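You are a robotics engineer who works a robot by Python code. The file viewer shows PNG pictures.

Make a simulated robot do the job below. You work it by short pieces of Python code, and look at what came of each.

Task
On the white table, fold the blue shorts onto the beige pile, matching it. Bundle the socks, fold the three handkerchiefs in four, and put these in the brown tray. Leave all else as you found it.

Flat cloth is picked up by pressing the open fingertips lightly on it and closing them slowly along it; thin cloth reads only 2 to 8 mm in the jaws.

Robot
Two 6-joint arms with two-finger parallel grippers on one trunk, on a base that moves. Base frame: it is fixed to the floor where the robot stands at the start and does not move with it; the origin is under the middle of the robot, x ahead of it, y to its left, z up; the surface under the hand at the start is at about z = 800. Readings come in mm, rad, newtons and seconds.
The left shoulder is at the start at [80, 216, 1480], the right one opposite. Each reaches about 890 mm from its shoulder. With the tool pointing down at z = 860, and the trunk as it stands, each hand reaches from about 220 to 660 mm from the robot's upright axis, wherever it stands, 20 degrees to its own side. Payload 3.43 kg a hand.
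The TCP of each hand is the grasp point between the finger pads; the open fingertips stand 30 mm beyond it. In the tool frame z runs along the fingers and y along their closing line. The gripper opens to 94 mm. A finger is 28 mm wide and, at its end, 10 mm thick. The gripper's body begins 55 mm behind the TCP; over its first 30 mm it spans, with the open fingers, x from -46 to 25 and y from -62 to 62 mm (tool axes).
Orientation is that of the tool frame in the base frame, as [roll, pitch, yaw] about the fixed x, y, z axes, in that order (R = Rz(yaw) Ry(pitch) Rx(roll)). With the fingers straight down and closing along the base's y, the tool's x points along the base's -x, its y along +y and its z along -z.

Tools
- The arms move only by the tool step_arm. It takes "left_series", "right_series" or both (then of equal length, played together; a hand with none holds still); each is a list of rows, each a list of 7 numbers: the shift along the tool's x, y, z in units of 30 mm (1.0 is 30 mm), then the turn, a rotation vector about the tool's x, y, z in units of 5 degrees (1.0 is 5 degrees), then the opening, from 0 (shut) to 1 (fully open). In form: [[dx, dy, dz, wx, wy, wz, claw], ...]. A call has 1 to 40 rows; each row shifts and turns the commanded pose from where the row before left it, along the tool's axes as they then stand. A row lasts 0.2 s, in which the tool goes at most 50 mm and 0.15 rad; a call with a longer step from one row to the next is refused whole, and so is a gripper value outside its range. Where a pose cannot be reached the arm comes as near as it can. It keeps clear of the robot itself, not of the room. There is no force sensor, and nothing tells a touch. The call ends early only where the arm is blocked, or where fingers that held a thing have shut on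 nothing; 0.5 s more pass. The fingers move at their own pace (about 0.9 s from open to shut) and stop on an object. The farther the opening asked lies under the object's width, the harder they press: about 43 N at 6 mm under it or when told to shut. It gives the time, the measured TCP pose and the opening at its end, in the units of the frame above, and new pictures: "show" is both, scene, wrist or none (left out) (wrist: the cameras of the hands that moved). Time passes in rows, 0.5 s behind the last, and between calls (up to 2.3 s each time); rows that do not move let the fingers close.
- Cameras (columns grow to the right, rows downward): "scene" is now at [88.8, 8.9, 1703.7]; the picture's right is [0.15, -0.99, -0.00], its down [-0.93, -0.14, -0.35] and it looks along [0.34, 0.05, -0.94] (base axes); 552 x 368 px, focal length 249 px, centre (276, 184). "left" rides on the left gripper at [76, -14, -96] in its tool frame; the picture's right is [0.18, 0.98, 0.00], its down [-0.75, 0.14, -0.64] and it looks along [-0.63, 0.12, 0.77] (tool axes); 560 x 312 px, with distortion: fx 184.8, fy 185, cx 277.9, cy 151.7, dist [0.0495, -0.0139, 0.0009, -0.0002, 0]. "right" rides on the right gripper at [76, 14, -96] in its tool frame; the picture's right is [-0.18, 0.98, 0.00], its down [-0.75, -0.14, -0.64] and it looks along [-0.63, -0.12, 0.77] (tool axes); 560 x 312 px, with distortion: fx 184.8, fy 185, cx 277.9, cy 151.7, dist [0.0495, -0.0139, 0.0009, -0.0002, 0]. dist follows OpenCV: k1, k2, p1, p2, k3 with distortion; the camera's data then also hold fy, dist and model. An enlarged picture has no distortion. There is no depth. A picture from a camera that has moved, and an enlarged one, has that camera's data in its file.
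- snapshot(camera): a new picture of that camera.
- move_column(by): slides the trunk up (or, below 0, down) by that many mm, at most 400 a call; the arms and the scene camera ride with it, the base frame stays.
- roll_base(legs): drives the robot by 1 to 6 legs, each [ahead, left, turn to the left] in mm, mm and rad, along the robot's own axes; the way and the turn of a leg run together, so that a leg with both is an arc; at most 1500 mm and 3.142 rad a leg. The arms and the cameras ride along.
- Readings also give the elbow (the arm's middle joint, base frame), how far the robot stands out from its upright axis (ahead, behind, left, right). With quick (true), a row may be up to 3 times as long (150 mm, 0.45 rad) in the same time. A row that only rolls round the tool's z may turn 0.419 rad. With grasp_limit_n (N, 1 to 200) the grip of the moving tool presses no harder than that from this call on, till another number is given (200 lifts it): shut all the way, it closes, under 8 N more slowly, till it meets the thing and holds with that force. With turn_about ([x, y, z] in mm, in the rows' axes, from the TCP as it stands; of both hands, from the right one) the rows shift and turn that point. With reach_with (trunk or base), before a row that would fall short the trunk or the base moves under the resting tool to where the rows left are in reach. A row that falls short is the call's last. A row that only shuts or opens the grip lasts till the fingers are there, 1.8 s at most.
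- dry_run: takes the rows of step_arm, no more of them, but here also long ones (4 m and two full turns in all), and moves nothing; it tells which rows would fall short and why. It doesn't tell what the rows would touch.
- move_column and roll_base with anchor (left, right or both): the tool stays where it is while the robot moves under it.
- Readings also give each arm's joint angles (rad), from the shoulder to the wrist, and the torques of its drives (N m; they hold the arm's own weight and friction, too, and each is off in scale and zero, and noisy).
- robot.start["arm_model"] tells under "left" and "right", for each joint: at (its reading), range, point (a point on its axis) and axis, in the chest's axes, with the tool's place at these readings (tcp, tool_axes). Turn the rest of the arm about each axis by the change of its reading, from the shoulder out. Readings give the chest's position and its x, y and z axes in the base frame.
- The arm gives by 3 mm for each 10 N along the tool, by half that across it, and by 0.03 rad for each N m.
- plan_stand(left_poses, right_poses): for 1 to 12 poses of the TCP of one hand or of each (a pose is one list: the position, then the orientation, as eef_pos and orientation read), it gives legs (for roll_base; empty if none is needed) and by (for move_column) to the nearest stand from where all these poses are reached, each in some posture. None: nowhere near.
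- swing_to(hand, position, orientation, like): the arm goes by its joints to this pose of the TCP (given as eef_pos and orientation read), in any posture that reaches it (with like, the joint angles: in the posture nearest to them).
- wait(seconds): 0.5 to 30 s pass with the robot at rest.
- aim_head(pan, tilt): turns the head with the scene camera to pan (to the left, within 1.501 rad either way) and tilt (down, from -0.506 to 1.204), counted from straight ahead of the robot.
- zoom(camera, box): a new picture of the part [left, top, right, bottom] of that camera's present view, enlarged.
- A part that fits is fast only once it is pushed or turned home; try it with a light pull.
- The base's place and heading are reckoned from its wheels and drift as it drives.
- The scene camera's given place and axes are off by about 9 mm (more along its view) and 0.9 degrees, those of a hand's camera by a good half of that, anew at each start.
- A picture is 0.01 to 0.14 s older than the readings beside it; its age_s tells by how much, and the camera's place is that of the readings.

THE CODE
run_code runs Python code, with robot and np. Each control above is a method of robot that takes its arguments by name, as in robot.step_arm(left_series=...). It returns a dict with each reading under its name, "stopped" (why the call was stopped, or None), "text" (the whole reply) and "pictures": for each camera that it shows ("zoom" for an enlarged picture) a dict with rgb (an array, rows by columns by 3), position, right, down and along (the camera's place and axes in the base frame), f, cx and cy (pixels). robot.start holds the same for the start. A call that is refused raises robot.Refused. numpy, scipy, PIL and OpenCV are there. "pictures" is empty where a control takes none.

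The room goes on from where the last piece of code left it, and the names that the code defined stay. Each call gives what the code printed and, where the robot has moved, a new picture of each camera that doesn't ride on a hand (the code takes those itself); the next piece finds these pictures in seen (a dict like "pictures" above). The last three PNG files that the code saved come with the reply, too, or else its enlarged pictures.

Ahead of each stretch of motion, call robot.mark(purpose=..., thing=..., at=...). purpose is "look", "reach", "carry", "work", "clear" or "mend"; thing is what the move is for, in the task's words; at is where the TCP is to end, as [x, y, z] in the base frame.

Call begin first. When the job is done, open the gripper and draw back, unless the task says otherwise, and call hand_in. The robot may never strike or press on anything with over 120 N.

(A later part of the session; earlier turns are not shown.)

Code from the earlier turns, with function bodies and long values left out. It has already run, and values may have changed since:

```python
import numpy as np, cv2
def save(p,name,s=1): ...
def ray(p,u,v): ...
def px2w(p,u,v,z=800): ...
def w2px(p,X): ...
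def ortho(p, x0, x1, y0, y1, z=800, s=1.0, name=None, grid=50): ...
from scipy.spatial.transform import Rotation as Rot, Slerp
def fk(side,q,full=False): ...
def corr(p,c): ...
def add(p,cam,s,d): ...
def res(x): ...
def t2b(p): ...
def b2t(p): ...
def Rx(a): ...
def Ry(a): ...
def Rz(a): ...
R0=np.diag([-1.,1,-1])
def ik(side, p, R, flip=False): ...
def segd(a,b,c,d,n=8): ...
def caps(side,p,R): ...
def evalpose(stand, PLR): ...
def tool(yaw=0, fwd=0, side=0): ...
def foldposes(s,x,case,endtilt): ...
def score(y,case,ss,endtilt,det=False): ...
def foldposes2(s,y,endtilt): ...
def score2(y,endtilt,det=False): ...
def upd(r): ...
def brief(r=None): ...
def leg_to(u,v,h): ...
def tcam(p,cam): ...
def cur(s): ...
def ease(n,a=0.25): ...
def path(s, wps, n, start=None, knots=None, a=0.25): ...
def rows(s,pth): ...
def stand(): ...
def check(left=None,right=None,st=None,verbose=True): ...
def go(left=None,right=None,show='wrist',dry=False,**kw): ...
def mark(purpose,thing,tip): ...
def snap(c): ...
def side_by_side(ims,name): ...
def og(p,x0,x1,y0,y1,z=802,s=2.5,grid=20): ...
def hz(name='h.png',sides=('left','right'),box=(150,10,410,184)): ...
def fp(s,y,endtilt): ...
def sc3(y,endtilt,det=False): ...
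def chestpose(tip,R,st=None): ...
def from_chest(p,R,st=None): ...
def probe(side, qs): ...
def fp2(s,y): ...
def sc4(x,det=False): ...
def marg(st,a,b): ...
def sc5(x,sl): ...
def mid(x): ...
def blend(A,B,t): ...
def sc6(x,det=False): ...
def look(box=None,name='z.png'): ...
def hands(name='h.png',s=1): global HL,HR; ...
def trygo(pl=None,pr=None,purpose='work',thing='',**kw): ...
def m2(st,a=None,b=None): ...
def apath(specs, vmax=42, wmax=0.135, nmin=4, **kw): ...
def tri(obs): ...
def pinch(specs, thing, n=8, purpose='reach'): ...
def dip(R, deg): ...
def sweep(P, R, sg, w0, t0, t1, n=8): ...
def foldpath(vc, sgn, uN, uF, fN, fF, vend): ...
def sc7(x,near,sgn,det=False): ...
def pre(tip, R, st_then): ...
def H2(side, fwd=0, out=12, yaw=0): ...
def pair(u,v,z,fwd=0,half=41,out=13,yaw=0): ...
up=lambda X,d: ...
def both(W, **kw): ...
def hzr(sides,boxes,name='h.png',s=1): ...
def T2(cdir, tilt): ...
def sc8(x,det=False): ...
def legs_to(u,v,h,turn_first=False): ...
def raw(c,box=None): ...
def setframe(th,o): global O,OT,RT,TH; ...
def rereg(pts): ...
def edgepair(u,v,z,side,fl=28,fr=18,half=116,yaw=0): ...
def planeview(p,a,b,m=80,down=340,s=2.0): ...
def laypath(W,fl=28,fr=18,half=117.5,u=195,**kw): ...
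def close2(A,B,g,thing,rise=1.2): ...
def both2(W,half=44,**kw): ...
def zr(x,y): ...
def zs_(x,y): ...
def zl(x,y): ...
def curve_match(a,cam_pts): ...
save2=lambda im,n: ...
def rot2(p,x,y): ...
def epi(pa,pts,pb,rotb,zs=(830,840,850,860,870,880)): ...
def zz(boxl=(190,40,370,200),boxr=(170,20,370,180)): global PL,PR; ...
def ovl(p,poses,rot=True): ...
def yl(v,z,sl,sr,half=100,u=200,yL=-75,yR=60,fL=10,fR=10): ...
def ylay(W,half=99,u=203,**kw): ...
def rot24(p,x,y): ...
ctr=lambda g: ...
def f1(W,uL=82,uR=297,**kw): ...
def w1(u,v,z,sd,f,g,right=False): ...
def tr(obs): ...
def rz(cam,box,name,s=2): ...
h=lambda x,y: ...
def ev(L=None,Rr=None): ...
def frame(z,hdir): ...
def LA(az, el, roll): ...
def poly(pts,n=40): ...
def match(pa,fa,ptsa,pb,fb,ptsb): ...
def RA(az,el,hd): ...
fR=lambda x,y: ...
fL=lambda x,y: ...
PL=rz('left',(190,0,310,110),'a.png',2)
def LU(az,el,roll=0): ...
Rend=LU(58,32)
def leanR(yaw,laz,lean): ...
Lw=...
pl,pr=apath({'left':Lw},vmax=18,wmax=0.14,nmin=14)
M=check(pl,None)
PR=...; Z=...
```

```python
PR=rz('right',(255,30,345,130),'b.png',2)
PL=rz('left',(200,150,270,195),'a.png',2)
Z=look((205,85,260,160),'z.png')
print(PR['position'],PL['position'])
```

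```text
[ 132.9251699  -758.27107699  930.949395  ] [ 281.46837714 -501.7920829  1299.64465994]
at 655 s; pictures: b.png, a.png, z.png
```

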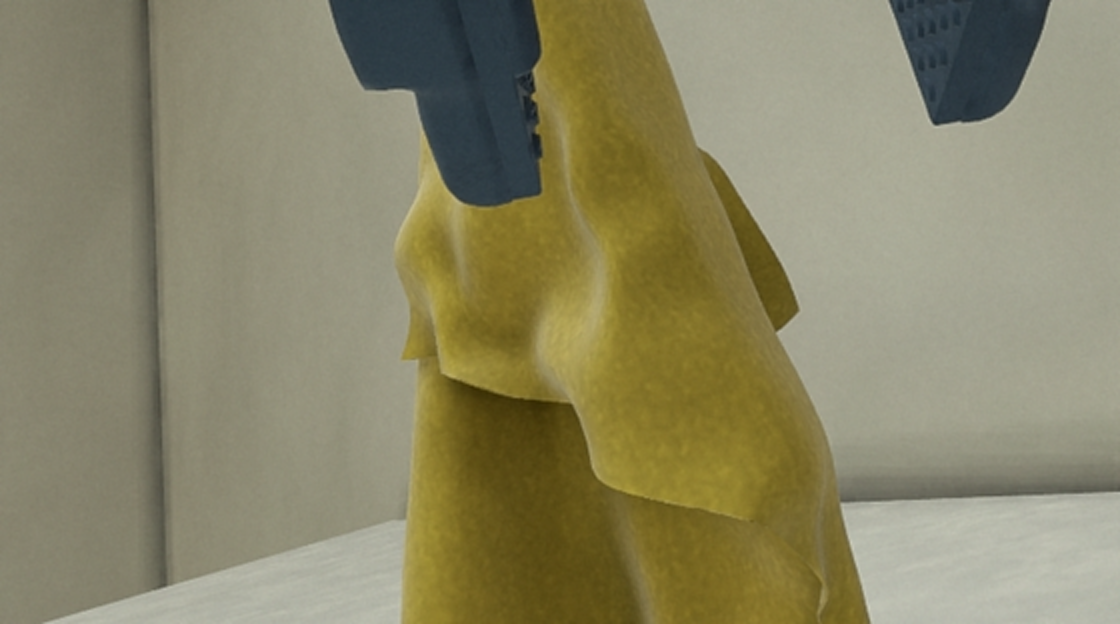

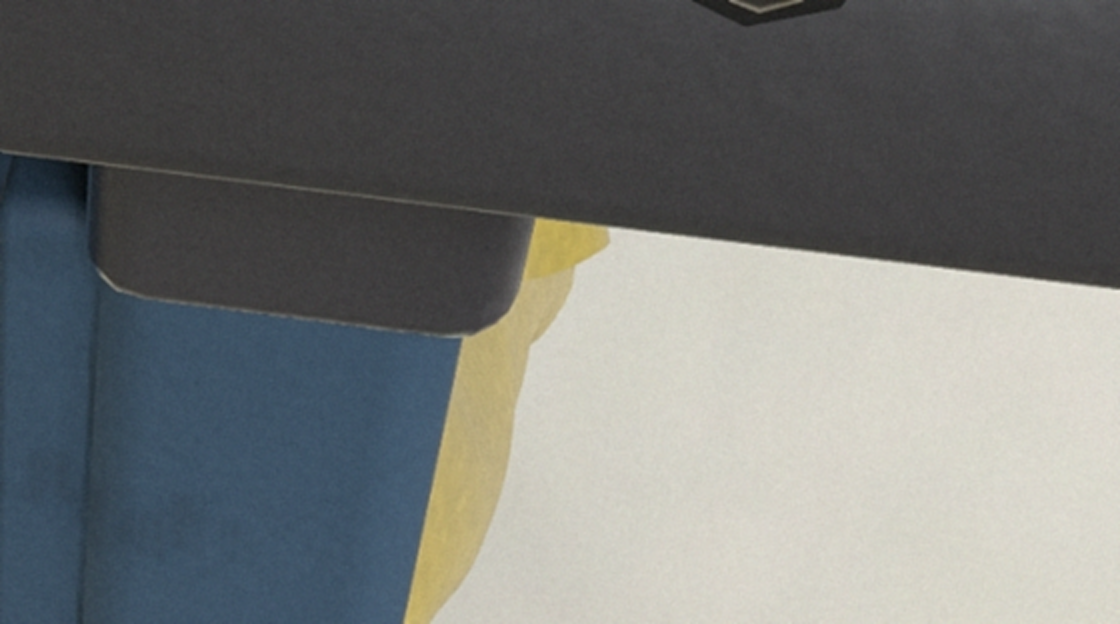

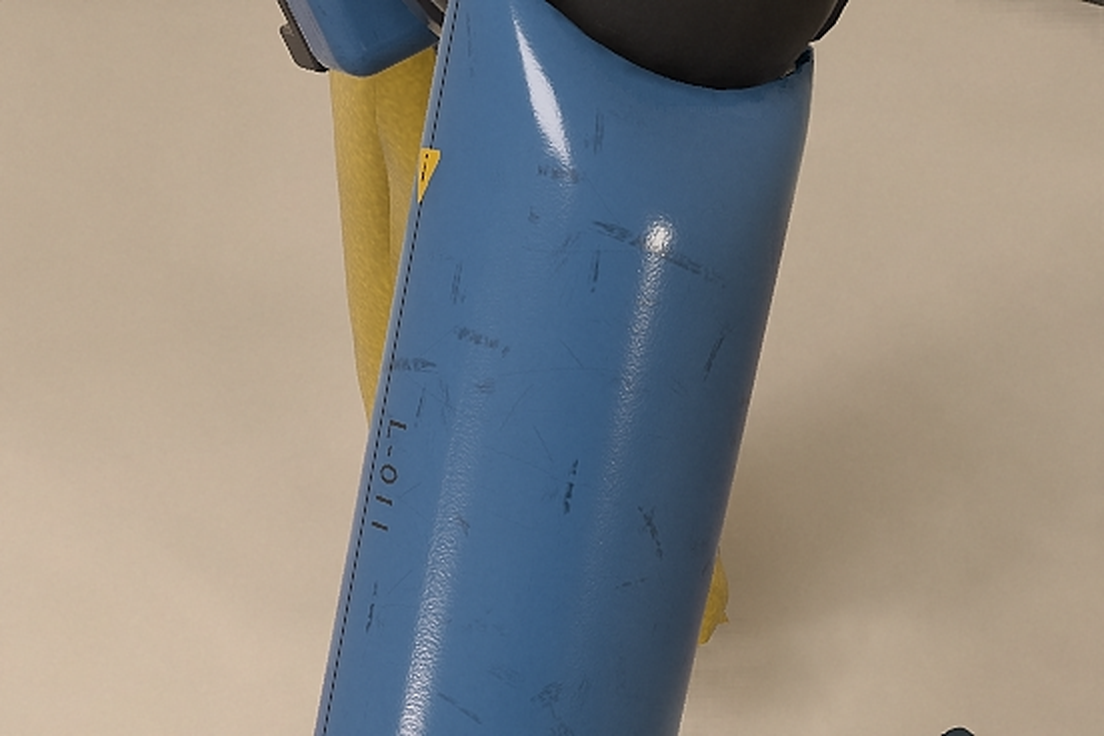

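```python
for p in [(300,-480,1165),(300,-520,1165),(260,-520,1165)]:
    for az in (-30,-45):
        print(p,az,ev((np.array(p,float),LU(az,34)),None))
print('lay poses')
for p,roll in [((80,-410,1085),0),((80,-410,1085),25),((80,-560,920),35),((80,-660,812),40),((80,-660,812),25)]:
    for el in (30,42):
        R_=LU(0,el,roll); print(p,roll,el,R_[:,0].round(2),ev((np.array(p,float),R_),((p[0]+235,p[1],p[2]),tool(180,15,15))))
```

```text
(300, -480, 1165) -30 (218, {'left': ([-0.02, 0.56, 0.0, 1.72, 0.84, -1.65, 2.39], 182, np.float64(0.35), 258)})
(300, -480, 1165) -45 (229, {'left': ([0.01, 0.68, 0.0, 1.5, 0.99, -1.78, 2.17], 135, np.float64(0.23), 286)})
(300, -520, 1165) -30 (206, {'left': ([-0.09, 0.51, 0.0, 1.8, 0.8, -1.64, 2.45], 203, np.float64(0.36), 248)})
(300, -520, 1165) -45 (212, {'left': ([-0.05, 0.62, 0.0, 1.6, 0.97, -1.76, 2.24], 157, np.float64(0.25), 273)})
(260, -520, 1165) -30 (218, {'left': ([-0.04, 0.44, 0.0, 1.94, 0.83, -1.71, 2.47], 236, np.float64(0.3), 233)})
(260, -520, 1165) -45 (220, {'left': ([-0.01, 0.55, 0.0, 1.75, 1.0, -1.83, 2.27], 189, np.float64(0.18), 255)})
lay poses
(80, -410, 1085) 0 30 [0.5  0.   0.87] (191, {'left': ([0.41, -0.07, 0.0, 2.28, 0.83, -1.5, 2.4], 332, np.float64(0.28), 181), 'right': ([-0.48, 0.89, 0.0, 1.1, -0.11, -1.64, -2.05], 65, np.float64(0.36), 347)})
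(80, -410, 1085) 0 42 [0.67 0.   0.74] (165, {'left': ([0.33, 0.04, 0.0, 2.31, 0.65, -1.73, 2.53], 339, np.float64(0.26), 185), 'right': ([-0.48, 0.89, 0.0, 1.1, -0.11, -1.64, -2.05], 65, np.float64(0.36), 347)})
(80, -410, 1085) 25 30 [ 0.45 -0.42  0.78] (174, {'left': ([0.41, -0.07, 0.0, 2.28, 0.83, -1.5, 1.96], 332, np.float64(0.28), 181), 'right': ([-0.48, 0.89, 0.0, 1.1, -0.11, -1.64, -2.05], 65, np.float64(0.36), 347)})
(80, -410, 1085) 25 42 [ 0.61 -0.42  0.67] (148, {'left': ([0.33, 0.04, 0.0, 2.31, 0.65, -1.73, 2.09], 339, np.float64(0.26), 185), 'right': ([-0.48, 0.89, 0.0, 1.1, -0.11, -1.64, -2.05], 65, np.float64(0.36), 347)})
(80, -560, 920) 35 30 [ 0.41 -0.57  0.71] (158, {'left': ([-0.05, -0.49, 0.0, 2.08, 0.72, -0.76, 1.66], 275, np.float64(0.48), 208), 'right': ([-0.33, 0.38, 0.0, 1.49, -0.06, -1.5, -2.17], 133, np.float64(0.5), 222)})
(80, -560, 920) 35 42 [ 0.55 -0.57  0.61] (134, {'left': ([-0.13, -0.42, 0.0, 2.16, 0.42, -1.01, 1.96], 297, np.float64(0.4), 199), 'right': ([-0.33, 0.38, 0.0, 1.49, -0.06, -1.5, -2.17], 133, np.float64(0.5), 222)})
(80, -660, 812) 40 30 [ 0.38 -0.64  0.66] (151, {'left': ([-0.64, -0.48, 0.0, 1.72, -0.17, -0.2, 2.62], 184, np.float64(0.33), 207), 'right': ([-0.19, 0.14, 0.0, 1.48, -0.01, -1.26, -2.31], 132, np.float64(0.69), 192)})
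(80, -660, 812) 40 42 [ 0.51 -0.64  0.57] (127, {'left': ([-0.64, -0.45, 0.0, 1.84, -0.04, -0.55, 2.5], 212, np.float64(0.33), 203), 'right': ([-0.19, 0.14, 0.0, 1.48, -0.01, -1.26, -2.31], 132, np.float64(0.69), 192)})
(80, -660, 812) 25 30 [ 0.45 -0.42  0.78] (157, {'left': ([-0.64, -0.48, 0.0, 1.72, -0.17, -0.2, 2.89], 184, np.float64(0.12), 207), 'right': ([-0.19, 0.14, 0.0, 1.48, -0.01, -1.26, -2.31], 132, np.float64(0.69), 192)})
(80, -660, 812) 25 42 [ 0.61 -0.42  0.67] (133, {'left': ([-0.64, -0.45, 0.0, 1.84, -0.04, -0.55, 2.76], 212, np.float64(0.24), 203), 'right': ([-0.19, 0.14, 0.0, 1.48, -0.01, -1.26, -2.31], 132, np.float64(0.69), 192)})
at 655 s; pictures: none, as the robot has not moved
```

```python
Lw=[]
for t in np.linspace(0,1,9)[1:]:
    yaw=-122+260*t; laz=58-100*t; lean=58-2*t-22*np.sin(np.pi*t)**2
    Lw.append((np.array([330,-452,1170.])*(1-t)+np.array([300,-490,1165.])*t,leanR(yaw,laz,lean),0))
pl,pr=apath({'left':Lw},vmax=18,wmax=0.146,nmin=14,a=0.1)
print(len(pl)); M=check(pl,None); print(np.round(Lw[-1][1]-LU(-42,34),2).max())
if M[:,[2,5]].min()>0.01 and M[:,0].min()>20:
    ok=trygo(pl,None,'mend','yellow handkerchief')
    hands('h.png',1.5)
    PR=rz('right',(190,20,390,200),'b.png',2)
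    Z=look((170,70,290,190),'z.png')
```

```text
40
clear 140 | L reach 150 joint 0.17 elbow 254 | R reach 254 joint 0.56 elbow 195 [ 0 39 20  5  0  0  0]
-0.0
clear 140 | L reach 150 joint 0.17 elbow 254 | R reach 254 joint 0.56 elbow 195 [ 0 39 20  5  0  0  0]
t 666.0 stopped None base [152.3, -891.8, 0.796] chest [149.5, -892.4, 1405.0]
left tip [ 301.6 -491.  1165.3] zax [ 0.62 -0.56 -0.56] w 5.4 q [-0.01, 0.641, 0.0, 1.569, 0.962, -1.745, 2.224] tq [0.07, 17.94, 1.14, 5.77, 0.71, 0.66, -0.04] ('cmd err', array([ 1.6, -1. ,  0.2]))
right tip [ 228.6 -650.8  962.5] zax [ 0.54  0.78 -0.31] w 45.2 q [-0.318, -0.382, 0.0, 2.011, 0.099, -0.377, -0.084] tq [-0.27, 2.99, -0.25, 7.81, 0.05, 1.15, -0.15] ('cmd err', array([ 0.7, -0.8,  0.6]))
at 669 s; pictures: scene, h.png, b.png, z.png
```

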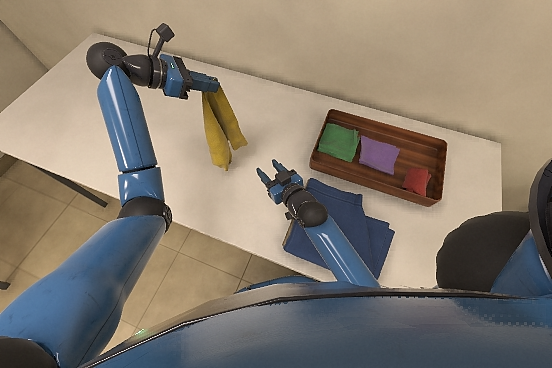

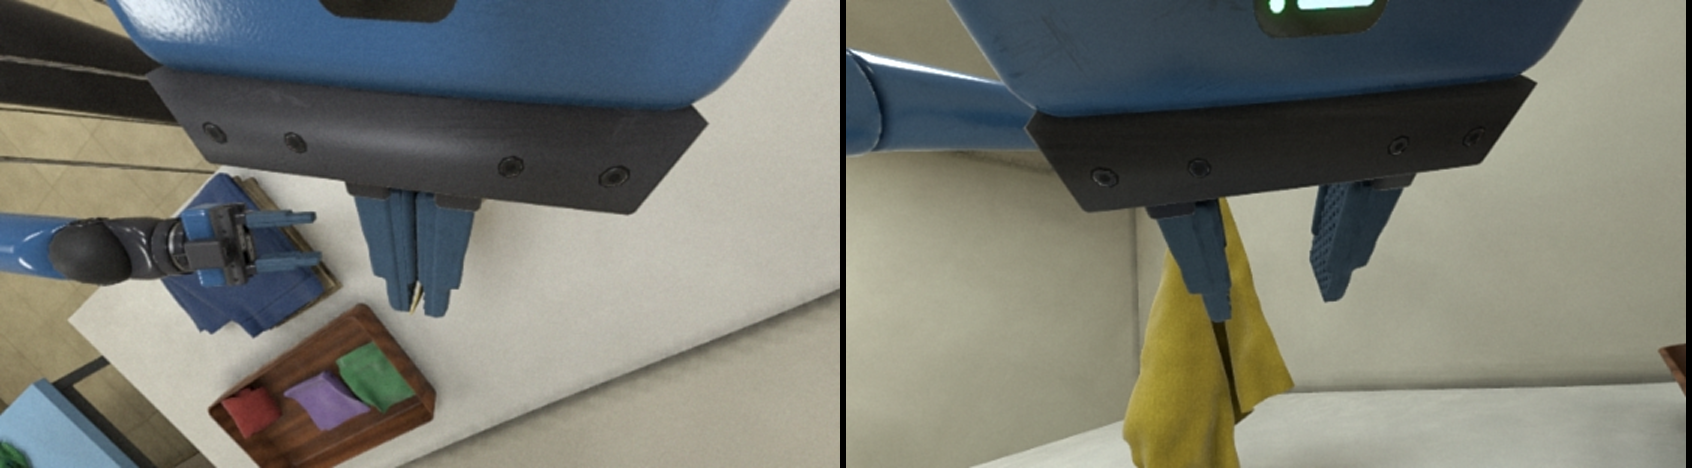

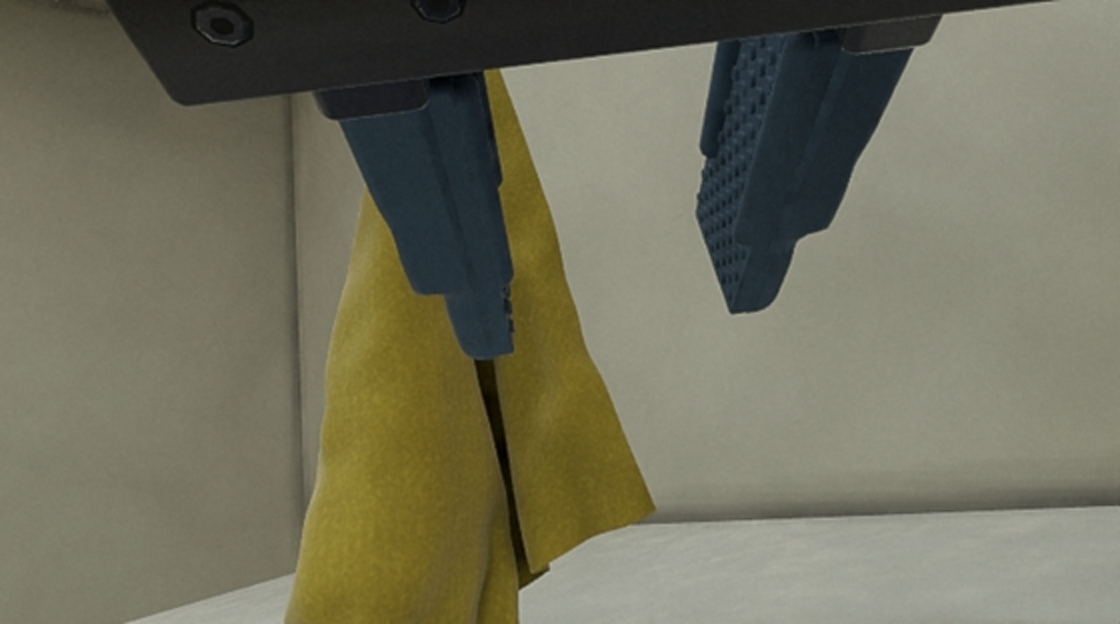

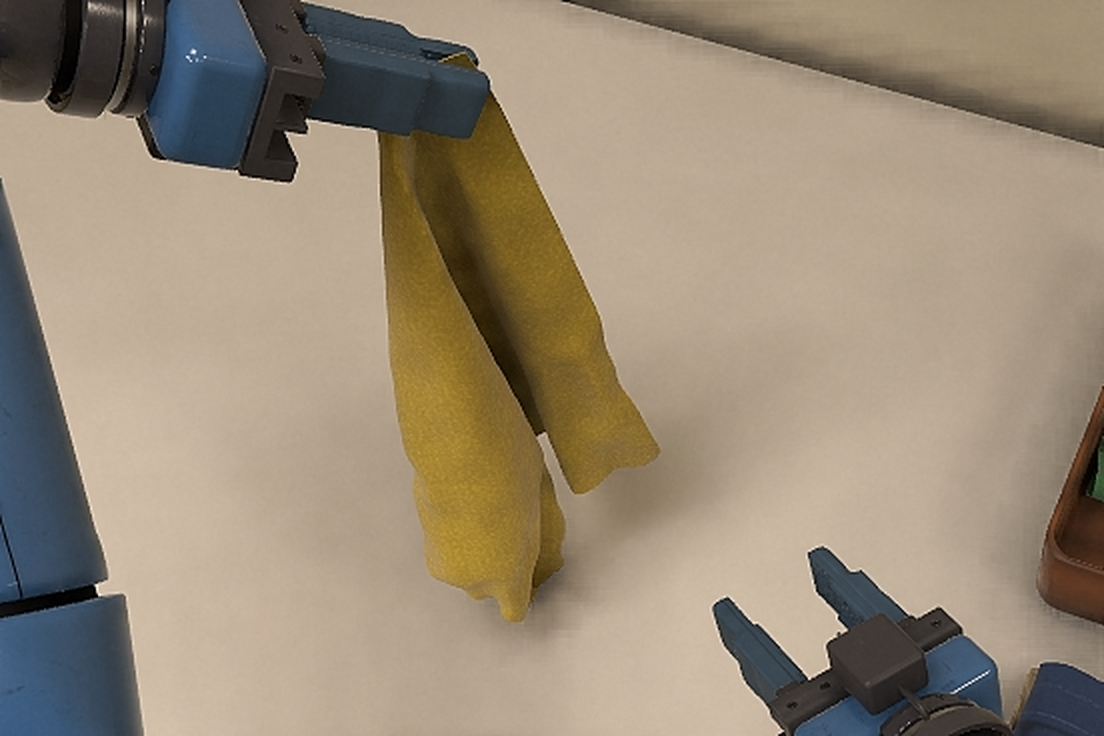

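```python
Z=look((200,125,255,178),'z.png')
PR=rz('right',(255,0,385,110),'b.png',2)
Z2=look((190,68,235,112),'c.png')
```

```text
at 672 s; pictures: z.png, b.png, c.png
```

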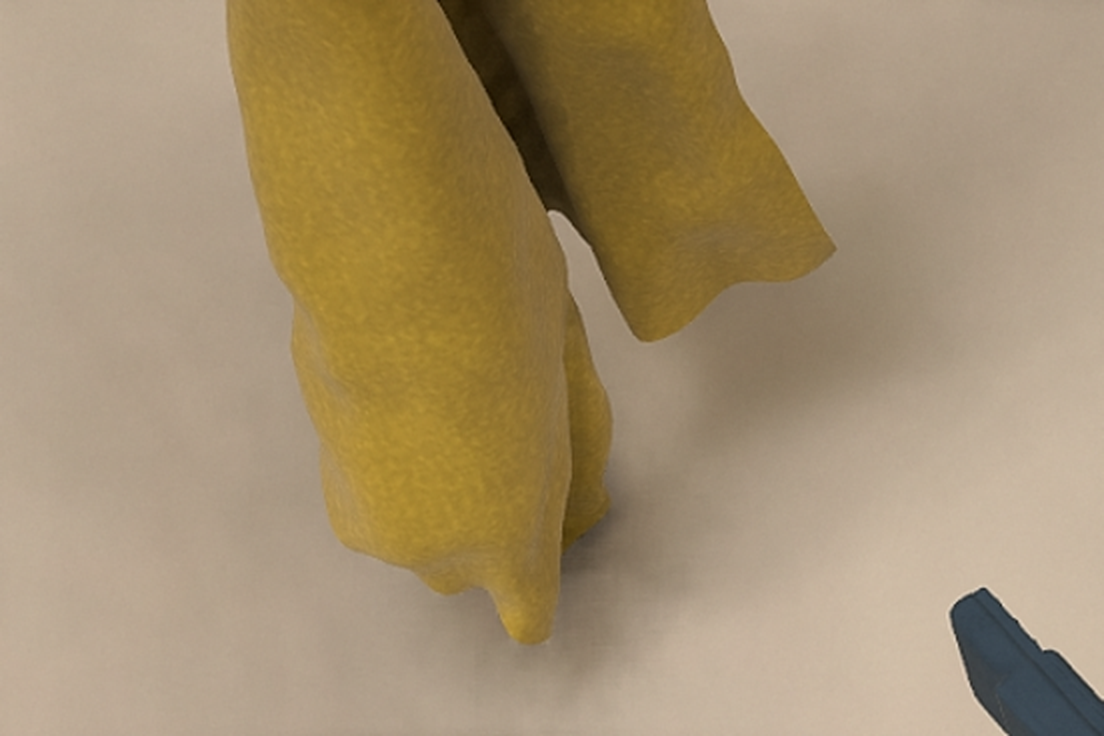

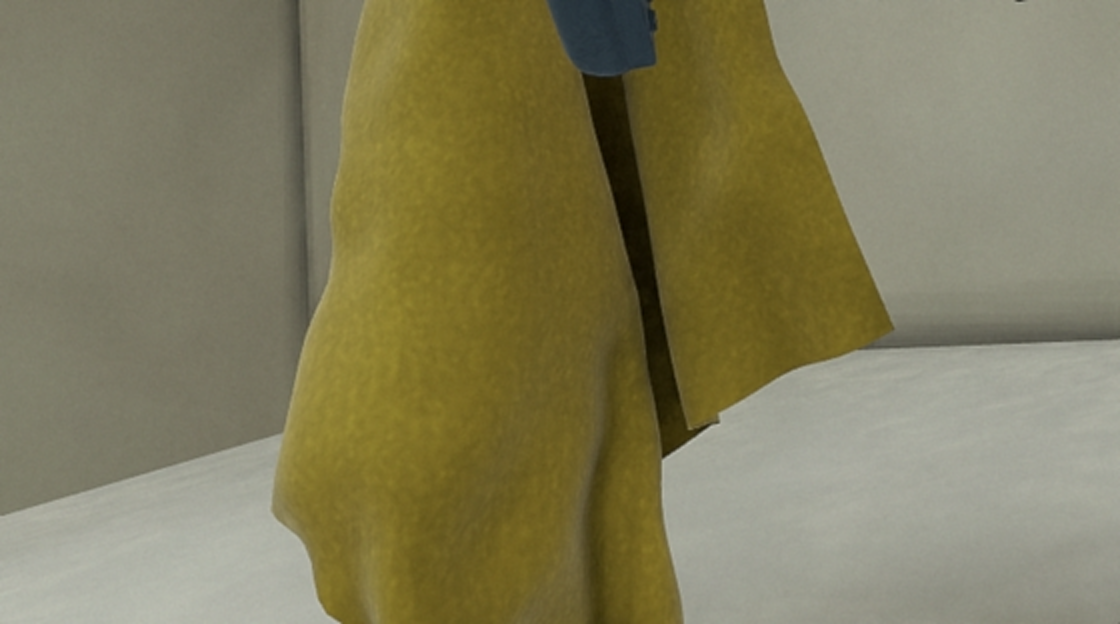

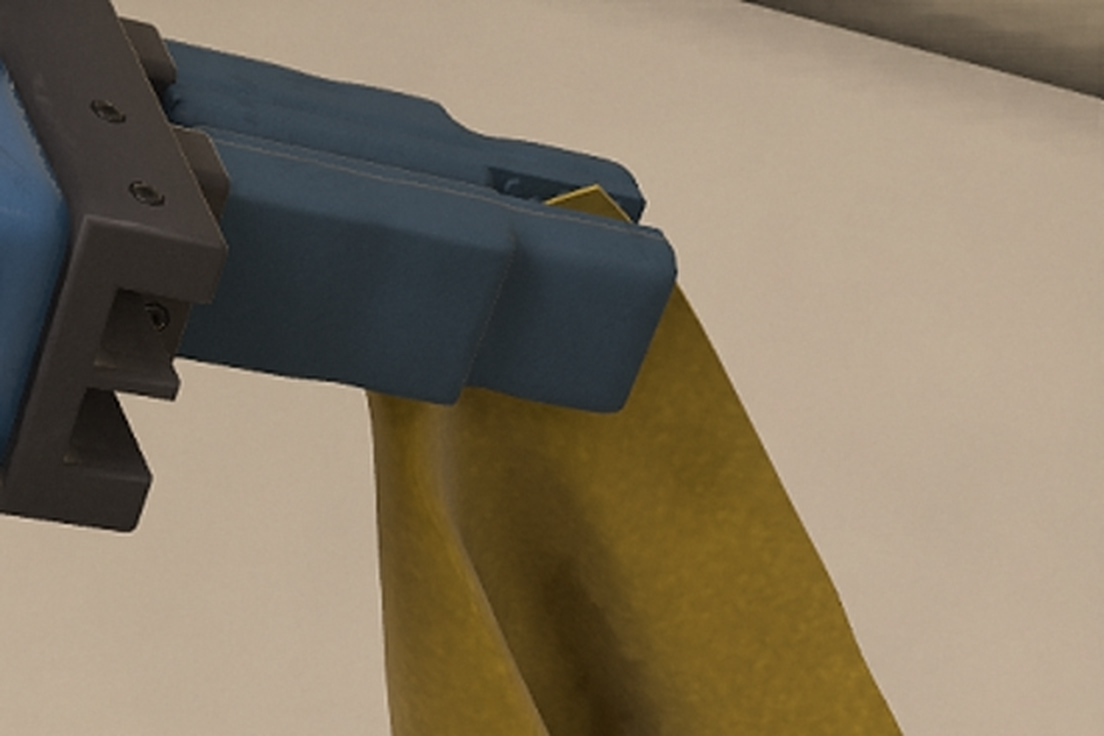

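```python
fR=lambda x,y:rot2(PR,x,y)
o=[(Z,*h(836,249)),(PR,*fR(893,328))]; print('Y1',tr(o)); T1=tri(o)
print('edge'); E1=match(PR,fR,[(860,248),(820,145),(780,65)],Z,h,[(836,249),(780,150),(742,97),(725,45),(708,0)])
print('bottom'); B1=match(Z,h,[(795,280),(740,283),(700,315),(645,342)],PR,fR,[(893,328),(850,352),(795,368),(740,402),(690,429)])
hh=E1[1]-T1; hh/=np.linalg.norm(hh); ss=B1[1]-T1; ss-=hh*(ss@hh); ss/=np.linalg.norm(ss); print(hh.round(2),ss.round(2),np.degrees(np.arctan2(ss[1],ss[0])))
G=T1+20*hh+30*ss
for az in (100,115,130):
    for el in (10,20):
        R_=RA(az,el,hh); print(az,el,ev(None,(G,R_)),ev(None,(G-60*R_[:,2],R_))[1]['right'][1:], 'cam z',(G-126*R_[:,2]+76*R_[:,0]).round())
```

```text
Y1 ([334.0, -533.0, 893.0], [0.6, 0.6])
edge
(860, 248) ([370.0, -487.0, 909.0], [0.0, 0.0]) [729.  57.]
(820, 145) ([352.0, -499.0, 940.0], [0.0, 0.0]) [724.  43.]
(780, 65) ([306.0, -544.0, 958.0], [0.0, 0.0]) [803. 190.]
bottom
(795, 280) ([323.0, -525.0, 890.0], [0.1, 0.1]) [839. 355.]
(740, 283) ([318.0, -512.0, 888.0], [0.1, 0.1]) [792. 370.]
(700, 315) ([307.0, -505.0, 885.0], [0.1, 0.1]) [743. 400.]
(645, 342) ([297.0, -493.0, 880.0], [0.5, 0.5]) [690. 429.]
[0.29 0.56 0.78] [-0.64  0.71 -0.28] 131.9766286522349
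100 10 (248, {'right': ([-0.01, 0.51, 0.0, 0.64, 1.59, -1.09, -1.54], 15, np.float64(0.6), 246)}) (38, np.float64(0.8), 222) cam z [ 314. -640.  854.]
100 20 (232, {'right': ([-0.03, 0.44, 0.0, 0.89, 1.3, -1.06, -1.25], 38, np.float64(0.86), 233)}) (69, np.float64(0.81), 215) cam z [ 316. -646.  878.]
115 10 (251, {'right': ([0.02, 0.76, 0.0, 0.22, 1.51, -1.35, -1.6], -28, np.float64(0.18), 308)}) (-17, np.float64(0.18), 309) cam z [ 343. -639.  858.]
115 20 (233, {'right': ([0.0, 0.8, 0.0, 0.22, 1.35, -1.25, -1.53], -4, np.float64(0.18), 320)}) (14, np.float64(0.59), 275) cam z [ 346. -644.  882.]
130 10 (253, {'right': ([0.02, 0.81, 0.0, 0.22, 1.36, -1.58, -1.5], -75, np.float64(0.18), 322)}) (-76, np.float64(0.18), 328) cam z [ 373. -632.  862.]
130 20 (235, {'right': ([0.0, 0.85, 0.0, 0.22, 1.22, -1.49, -1.45], -50, np.float64(0.18), 335)}) (-45, np.float64(0.18), 343) cam z [ 377. -636.  886.]
at 672 s; pictures: none, as the robot has not moved
```

```python
lt,lR=cur('left'); Lp=np.array([215,-545,1182.]); dY=Rz(np.radians(-18))
hh=lt-T1; hh/=np.linalg.norm(hh); ss=np.array([-.62,.76,-.2]); ss-=hh*(ss@hh); ss/=np.linalg.norm(ss)
T1n=Lp+dY@(T1-lt); hn=dY@hh; sn=dY@ss; G=T1n+20*hn+30*sn
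RG=RA(100,14,hn); print(T1n.round(),G.round(),ev((Lp,dY@lR),(G,RG)))
Gp=G-72*RG[:,2]
pl,pr=apath({'left':[((lt+Lp)/2+[0,4,3],Rz(np.radians(-9))@lR,0),(Lp,dY@lR,0)],'right':[(np.array([238,-660,952.]),RA(79,16,hn),50),(Gp,RG,56)]},vmax=14,wmax=0.08,nmin=10,knots=[0,.5,1])
print(len(pl),Gp.round()); M=check(pl,pr)
if M[:,[2,5]].min()>0.01 and M[:,0].min()>20:
    ok=trygo(pl,pr,'mend','yellow handkerchief')
    PR=rz('right',(200,30,380,190),'b.png',2)
    Z=look((205,120,285,200),'z.png')
```

```text
[ 235. -596.  910.] [ 222. -565.  924.] (243, {'left': ([0.01, 0.57, 0.0, 1.76, 1.17, -2.03, 2.21], 193, np.float64(-0.02), 261), 'right': ([-0.04, 0.04, 0.0, 1.44, 1.34, -1.1, -1.58], 124, np.float64(0.91), 185)})
16 [ 235. -634.  941.]
clear 225 | L reach 151 joint -0.02 elbow 261 | R reach 154 joint 0.56 elbow 181 [ 0  0 15 15 15  0 12]
at 672 s; pictures: none, as the robot has not moved
```

```python
LRn=LU(-59,28)
pl,pr=apath({'left':[((lt+Lp)/2+[0,4,3],LU(-50.5,31),0),(Lp,LRn,0)],'right':[(np.array([238,-662,952.]),RA(79,16,hn),50),(Gp+[0,-6,0],RG,56)]},vmax=14,wmax=0.08,nmin=10,knots=[0,.5,1])
M=check(pl,pr)
if M[:,[2,5]].min()>0.01 and M[:,0].min()>20:
    ok=trygo(pl,pr,'mend','yellow handkerchief')
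    PR=rz('right',(200,30,380,190),'b.png',2)
    Z=look((205,120,285,200),'z.png')
```

```text
clear 225 | L reach 151 joint 0.05 elbow 252 | R reach 155 joint 0.56 elbow 181 [ 0  0 15 15 15  0 12]
clear 225 | L reach 151 joint 0.05 elbow 252 | R reach 155 joint 0.56 elbow 181 [ 0  0 15 15 15  0 12]
t 675.6 stopped None base [152.3, -891.8, 0.796] chest [149.6, -892.6, 1405.1]
left tip [ 216.4 -546.2 1182.4] zax [ 0.45 -0.76 -0.47] w 5.4 q [0.031, 0.534, 0.0, 1.754, 1.243, -1.953, 2.201] tq [0.73, 15.47, 0.75, 5.18, 0.71, 0.58, 0.01] ('cmd err', array([ 1.5, -1.2,  0.4]))
right tip [ 235.3 -641.2  942. ] zax [-0.16  0.96 -0.25] w 54.2 q [0.168, -0.051, 0.0, 1.607, 1.318, -1.306, -1.557] tq [-0.36, 7.49, -0.41, 6.98, 1.05, 0.12, -0.13] ('cmd err', array([ 0.5, -1.1,  0.9]))
at 677 s; pictures: scene, b.png, z.png
```

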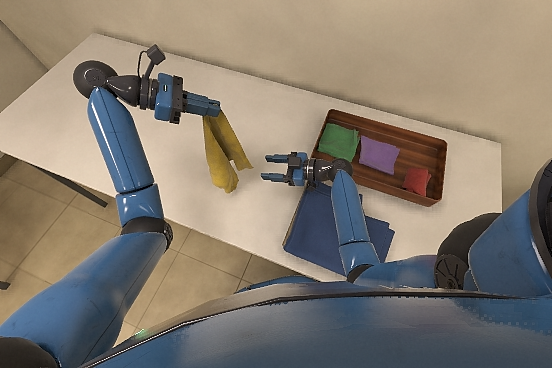

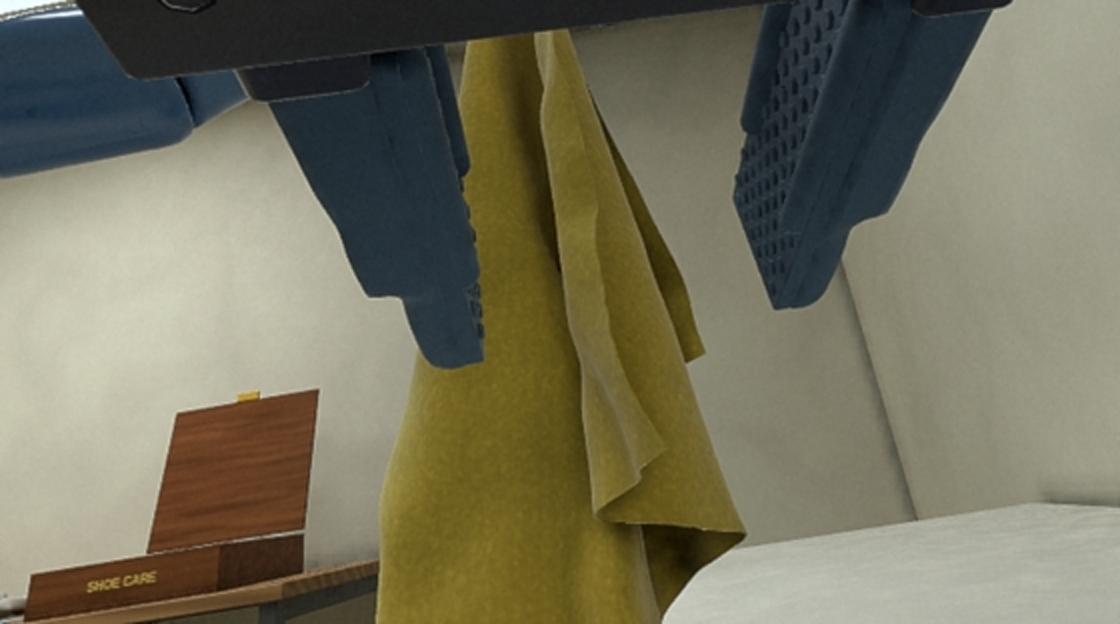

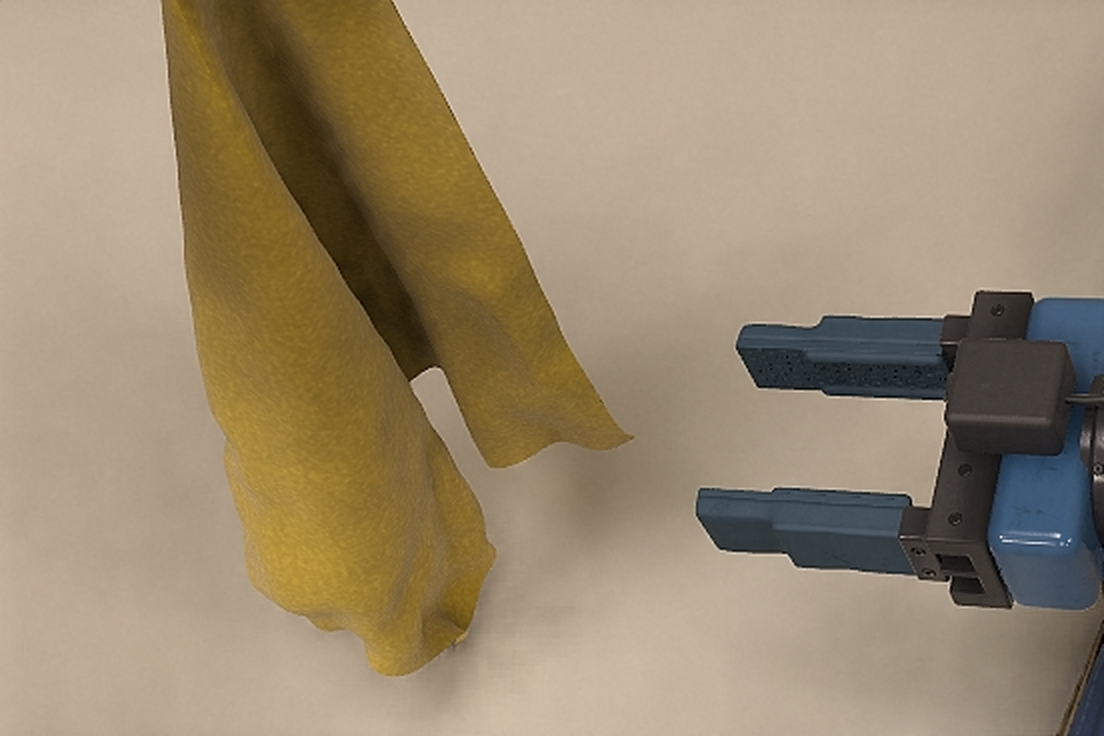

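```python
fR=lambda x,y:rot2(PR,x,y)
o=[(Z,*h(635,437)),(PR,*fR(667,448))]; print('Y1',tr(o)); T1=tri(o)
print('edge'); E1=match(Z,h,[(600,400),(560,335),(520,240)],PR,fR,[(667,448),(635,400),(612,340),(603,280),(595,205),(570,100)])
print('bottom'); B1=match(Z,h,[(595,450),(558,441),(497,467)],PR,fR,[(667,448),(642,468),(640,482),(615,497),(595,514)])
lt,lR=cur('left'); hh=lt-T1; hh/=np.linalg.norm(hh); ss=B1[1]-T1; ss-=hh*(ss@hh); ss/=np.linalg.norm(ss); print(hh.round(2),ss.round(2))
G=T1+24*hh+33*ss; tip,Rc=cur('right'); print(G.round(),'G in tool',(Rc.T@(G-tip)).round(1),'tip in tool',(Rc.T@(T1-tip)).round(1),'h,s in tool',(Rc.T@hh).round(2),(Rc.T@ss).round(2))
```

```text
Y1 ([239.0, -600.0, 909.0], [0.3, 0.3])
edge
(600, 400) ([230.0, -595.0, 946.0], [0.1, 0.1]) [606. 300.]
(560, 335) ([229.0, -584.0, 983.0], [0.0, 0.0]) [590. 186.]
(520, 240) ([229.0, -572.0, 1022.0], [5.1, 5.1]) [570. 100.]
bottom
(595, 450) ([231.0, -587.0, 905.0], [0.0, 0.0]) [641. 472.]
(558, 441) ([230.0, -573.0, 904.0], [0.0, 0.0]) [641. 476.]
(497, 467) ([215.0, -554.0, 897.0], [0.1, 0.1]) [599. 511.]
[-0.09  0.2   0.98] [-0.32  0.92 -0.21]
[ 227. -565.  925.] G in tool [-2.2 -5.4 77.2] tip in tool [ 22.8 -10.8  45.4] h,s in tool [-1.    0.01 -0.03] [-0.03  0.15  0.99]
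at 677 s; pictures: none, as the robot has not moved
```

```python
pr=[(tip+(G-tip)*t,Rc,56-18*t) for t in ease(7,0.3)]+[(G,Rc,g) for g in (26,14,4,0,0,0)]
ok=trygo(None,pr,'mend','yellow handkerchief')
PR=rz('right',(200,30,380,190),'b.png',2)
Z=look((195,85,285,200),'z.png')
```

```text
clear 239 | L reach 191 joint 0.05 elbow 252 | R reach 122 joint 0.71 elbow 182 [6 0 0 0 6 0 0]
t 685.2 stopped None base [152.3, -891.8, 0.796] chest [149.6, -892.4, 1405.1]
left tip [ 216.6 -545.7 1181.9] zax [ 0.45 -0.76 -0.47] w 5.4 q [0.031, 0.534, 0.0, 1.752, 1.243, -1.953, 2.199] tq [0.58, 16.03, 0.73, 5.15, 0.77, 0.66, 0.06] ('cmd err', array([ 1.7, -0.7, -0.1]))
right tip [ 227.6 -565.9  925.3] zax [-0.17  0.96 -0.24] w 6.3 q [-0.026, 0.051, 0.0, 1.44, 1.335, -1.107, -1.576] tq [-0.29, 9.85, -0.31, 6.92, 1.06, 0.03, -0.18] ('cmd err', array([ 0.8, -1. ,  0.4]))
at 685 s; pictures: scene, b.png, z.png
```

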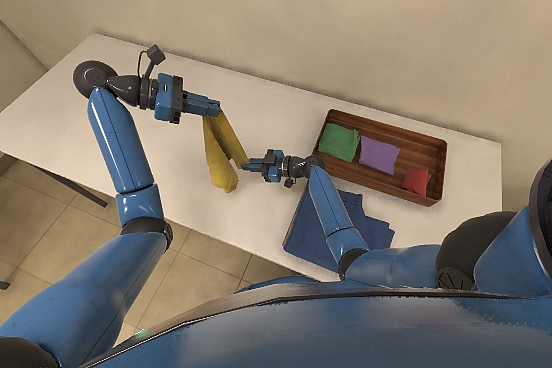

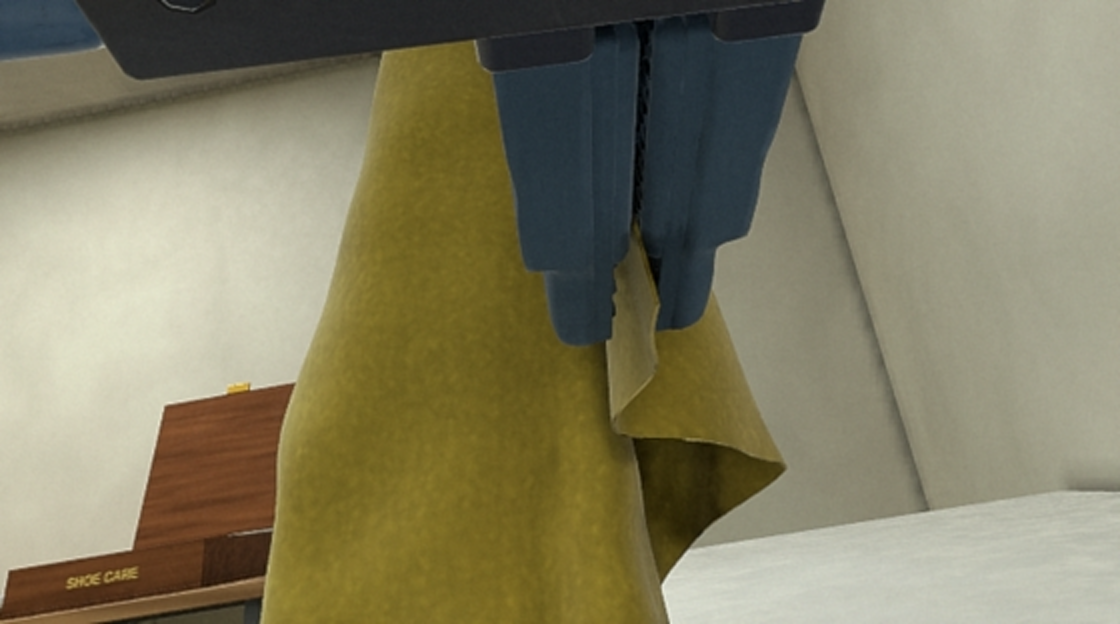

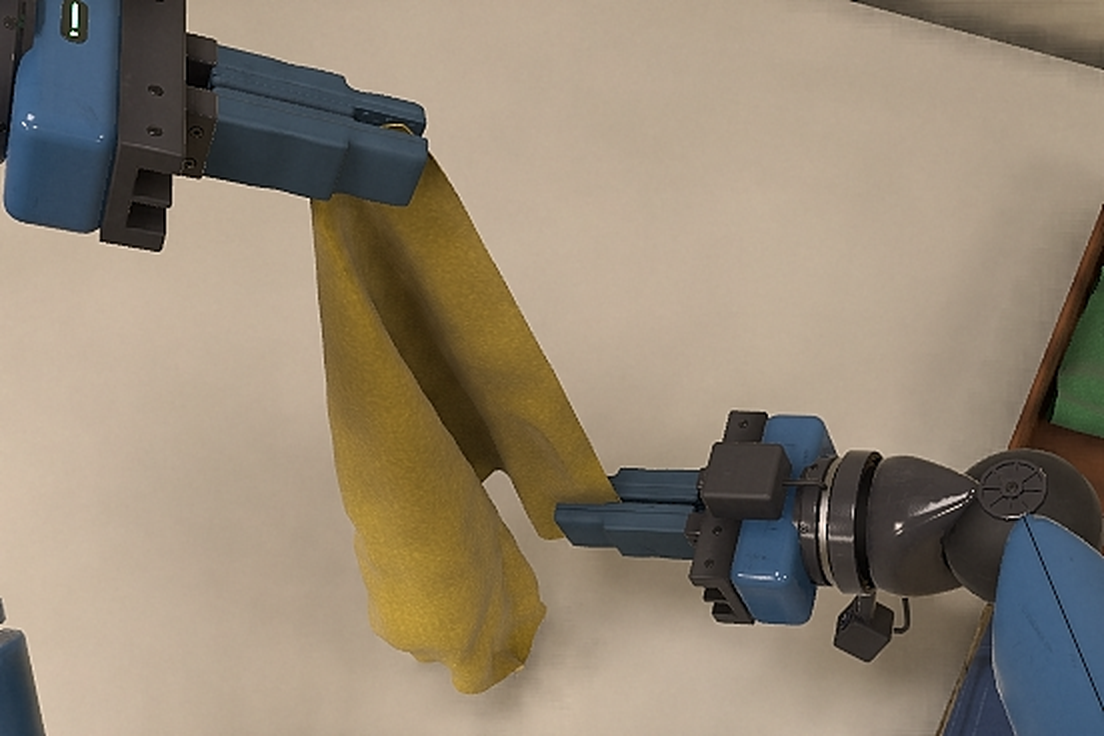

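```python
aL=np.array([10,0,0.]); aR=np.array([-14,0,-31.])
lt,lR=cur('left'); rt,rR=cur('right'); A0=lt+lR@aL; B0=rt+rR@aR; d0=B0-A0; D0=np.linalg.norm(d0); print(D0,d0.round())
RLf=LU(0,28,8); RRf=tool(180,12,15); Af=np.array([67,-418,1118.])
Sl=Slerp([0,1],Rot.from_matrix([lR,RLf])); Sr=Slerp([0,1],Rot.from_matrix([rR,RRf]))
az0=np.arctan2(d0[1],d0[0]); el0=np.arcsin(d0[2]/D0)
Lw=[];Rw=[]
for t in np.linspace(0,1,7)[1:]:
    A=A0*(1-t)+Af*t+[0,0,50*t*(1-t)]; az=az0*(1-t)**1.3; el=el0*(1-t); D=D0+(238-D0)*min(1,2.5*t)
    B=A+D*np.array([np.cos(az)*np.cos(el),np.sin(az)*np.cos(el),np.sin(el)]); Rl=Sl(t).as_matrix(); Rr=Sr(t).as_matrix()
    Lw.append((A-Rl@aL,Rl,0)); Rw.append((B-Rr@aR,Rr,0))
pl,pr=apath({'left':Lw,'right':Rw},vmax=22,wmax=0.1,nmin=14,knots=np.linspace(0,1,7))
print(len(pr),[round(np.linalg.norm(a[0]+a[1]@aL-b[0]-b[1]@aR)) for a,b in zip(pl,pr)],pl[-1][0].round(),pr[-1][0].round()); M=check(pl,pr)
if M[:,[2,5]].min()>0.01 and M[:,0].min()>20:
    ok=trygo(pl,pr,'mend','yellow handkerchief')
    hands('h.png',1.5)
    Z=look((100,60,260,210),'z.png')
```

```text
248.8049237158827 [  13.  -42. -245.]
25 [249, 248, 248, 247, 246, 244, 242, 240, 240, 240, 239, 238, 238, 238, 238, 238, 237, 237, 238, 239, 239, 238, 238, 238, 238] [  62. -417. 1109.] [ 325. -411. 1092.]
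clear 213 | L reach 193 joint 0.05 elbow 181 | R reach 58 joint 0.34 elbow 185 [24  0  0 24 24 17  0]
clear 213 | L reach 193 joint 0.05 elbow 181 | R reach 58 joint 0.34 elbow 185 [24  0  0 24 24 17  0]
t 690.7 stopped None base [152.3, -891.8, 0.796] chest [149.6, -892.3, 1405.1]
left tip [  65.2 -416.9 1109.5] zax [ 0.88 -0.   -0.47] w 5.4 q [0.45, -0.082, 0.0, 2.363, 0.878, -1.548, 2.278] tq [1.99, 4.93, 1.12, 6.14, 0.28, 0.32, -0.01] ('cmd err', array([ 2.8, -0.3,  0.2]))
right tip [ 323.9 -411.4 1092.8] zax [ 0.21  0.25 -0.95] w 6.3 q [-0.447, 0.934, 0.0, 1.058, -0.054, -1.663, -2.08] tq [3.15, 22.79, -0.42, 7.31, -1.04, 1.0, -0.16] ('cmd err', array([-1.2, -0.5,  1.3]))
at 692 s; pictures: scene, h.png, z.png
```

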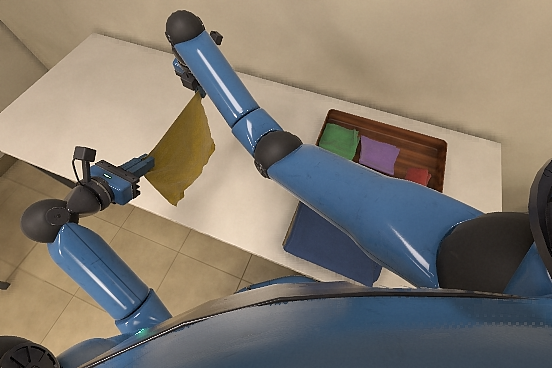

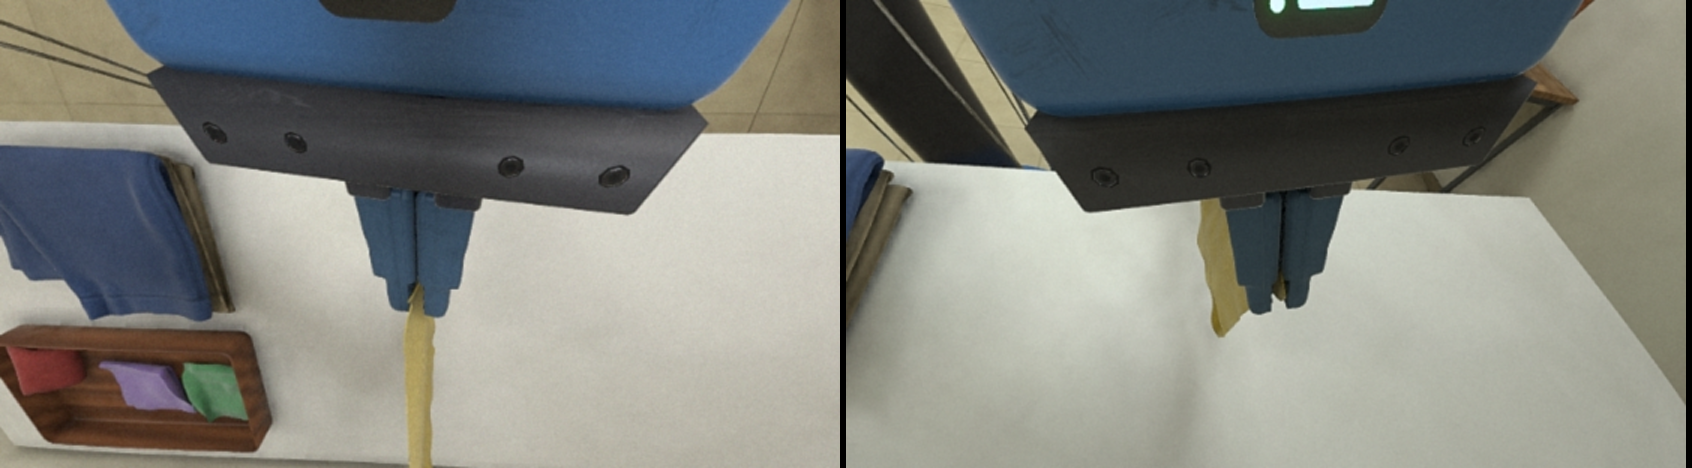

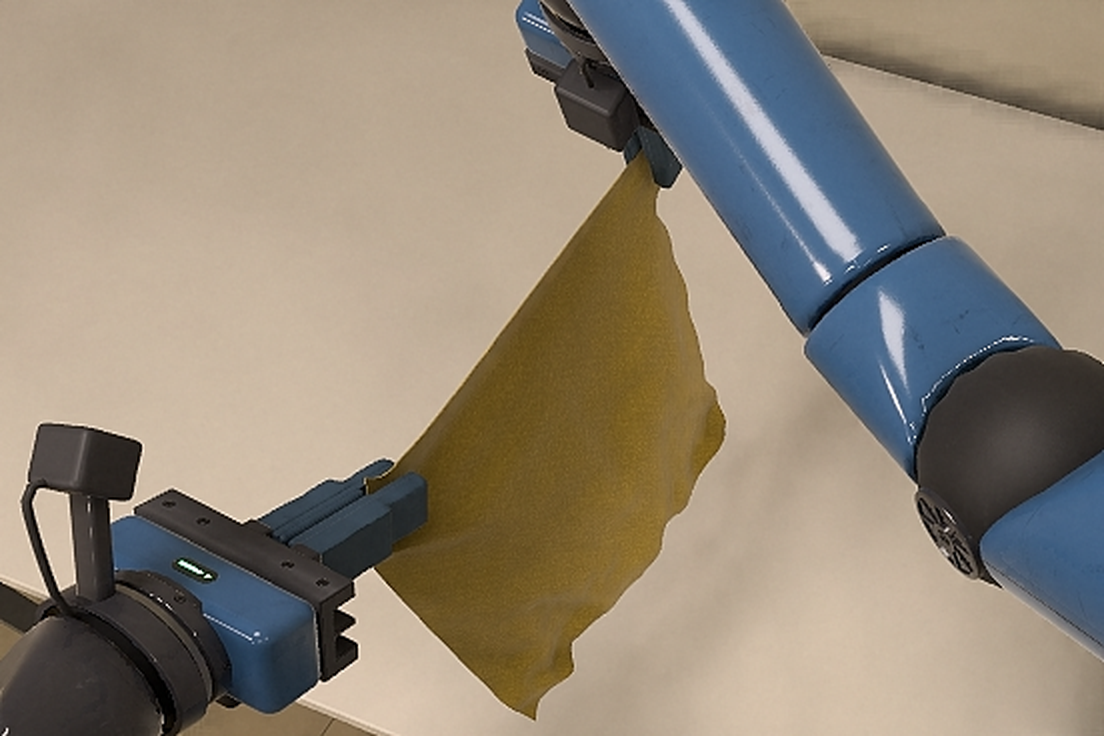

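```python
Z2=look((195,120,230,165),'c.png')
PR=rz('right',(270,80,340,185),'b.png',2)
lt,lR=cur('left'); rt,rR=cur('right')
save2(planeview(Z,lt+lR@aL,rt+rR@aR,m=80,down=330,s=2.0),'o.png')
```

```text
at 692 s; pictures: c.png, b.png, o.png
```

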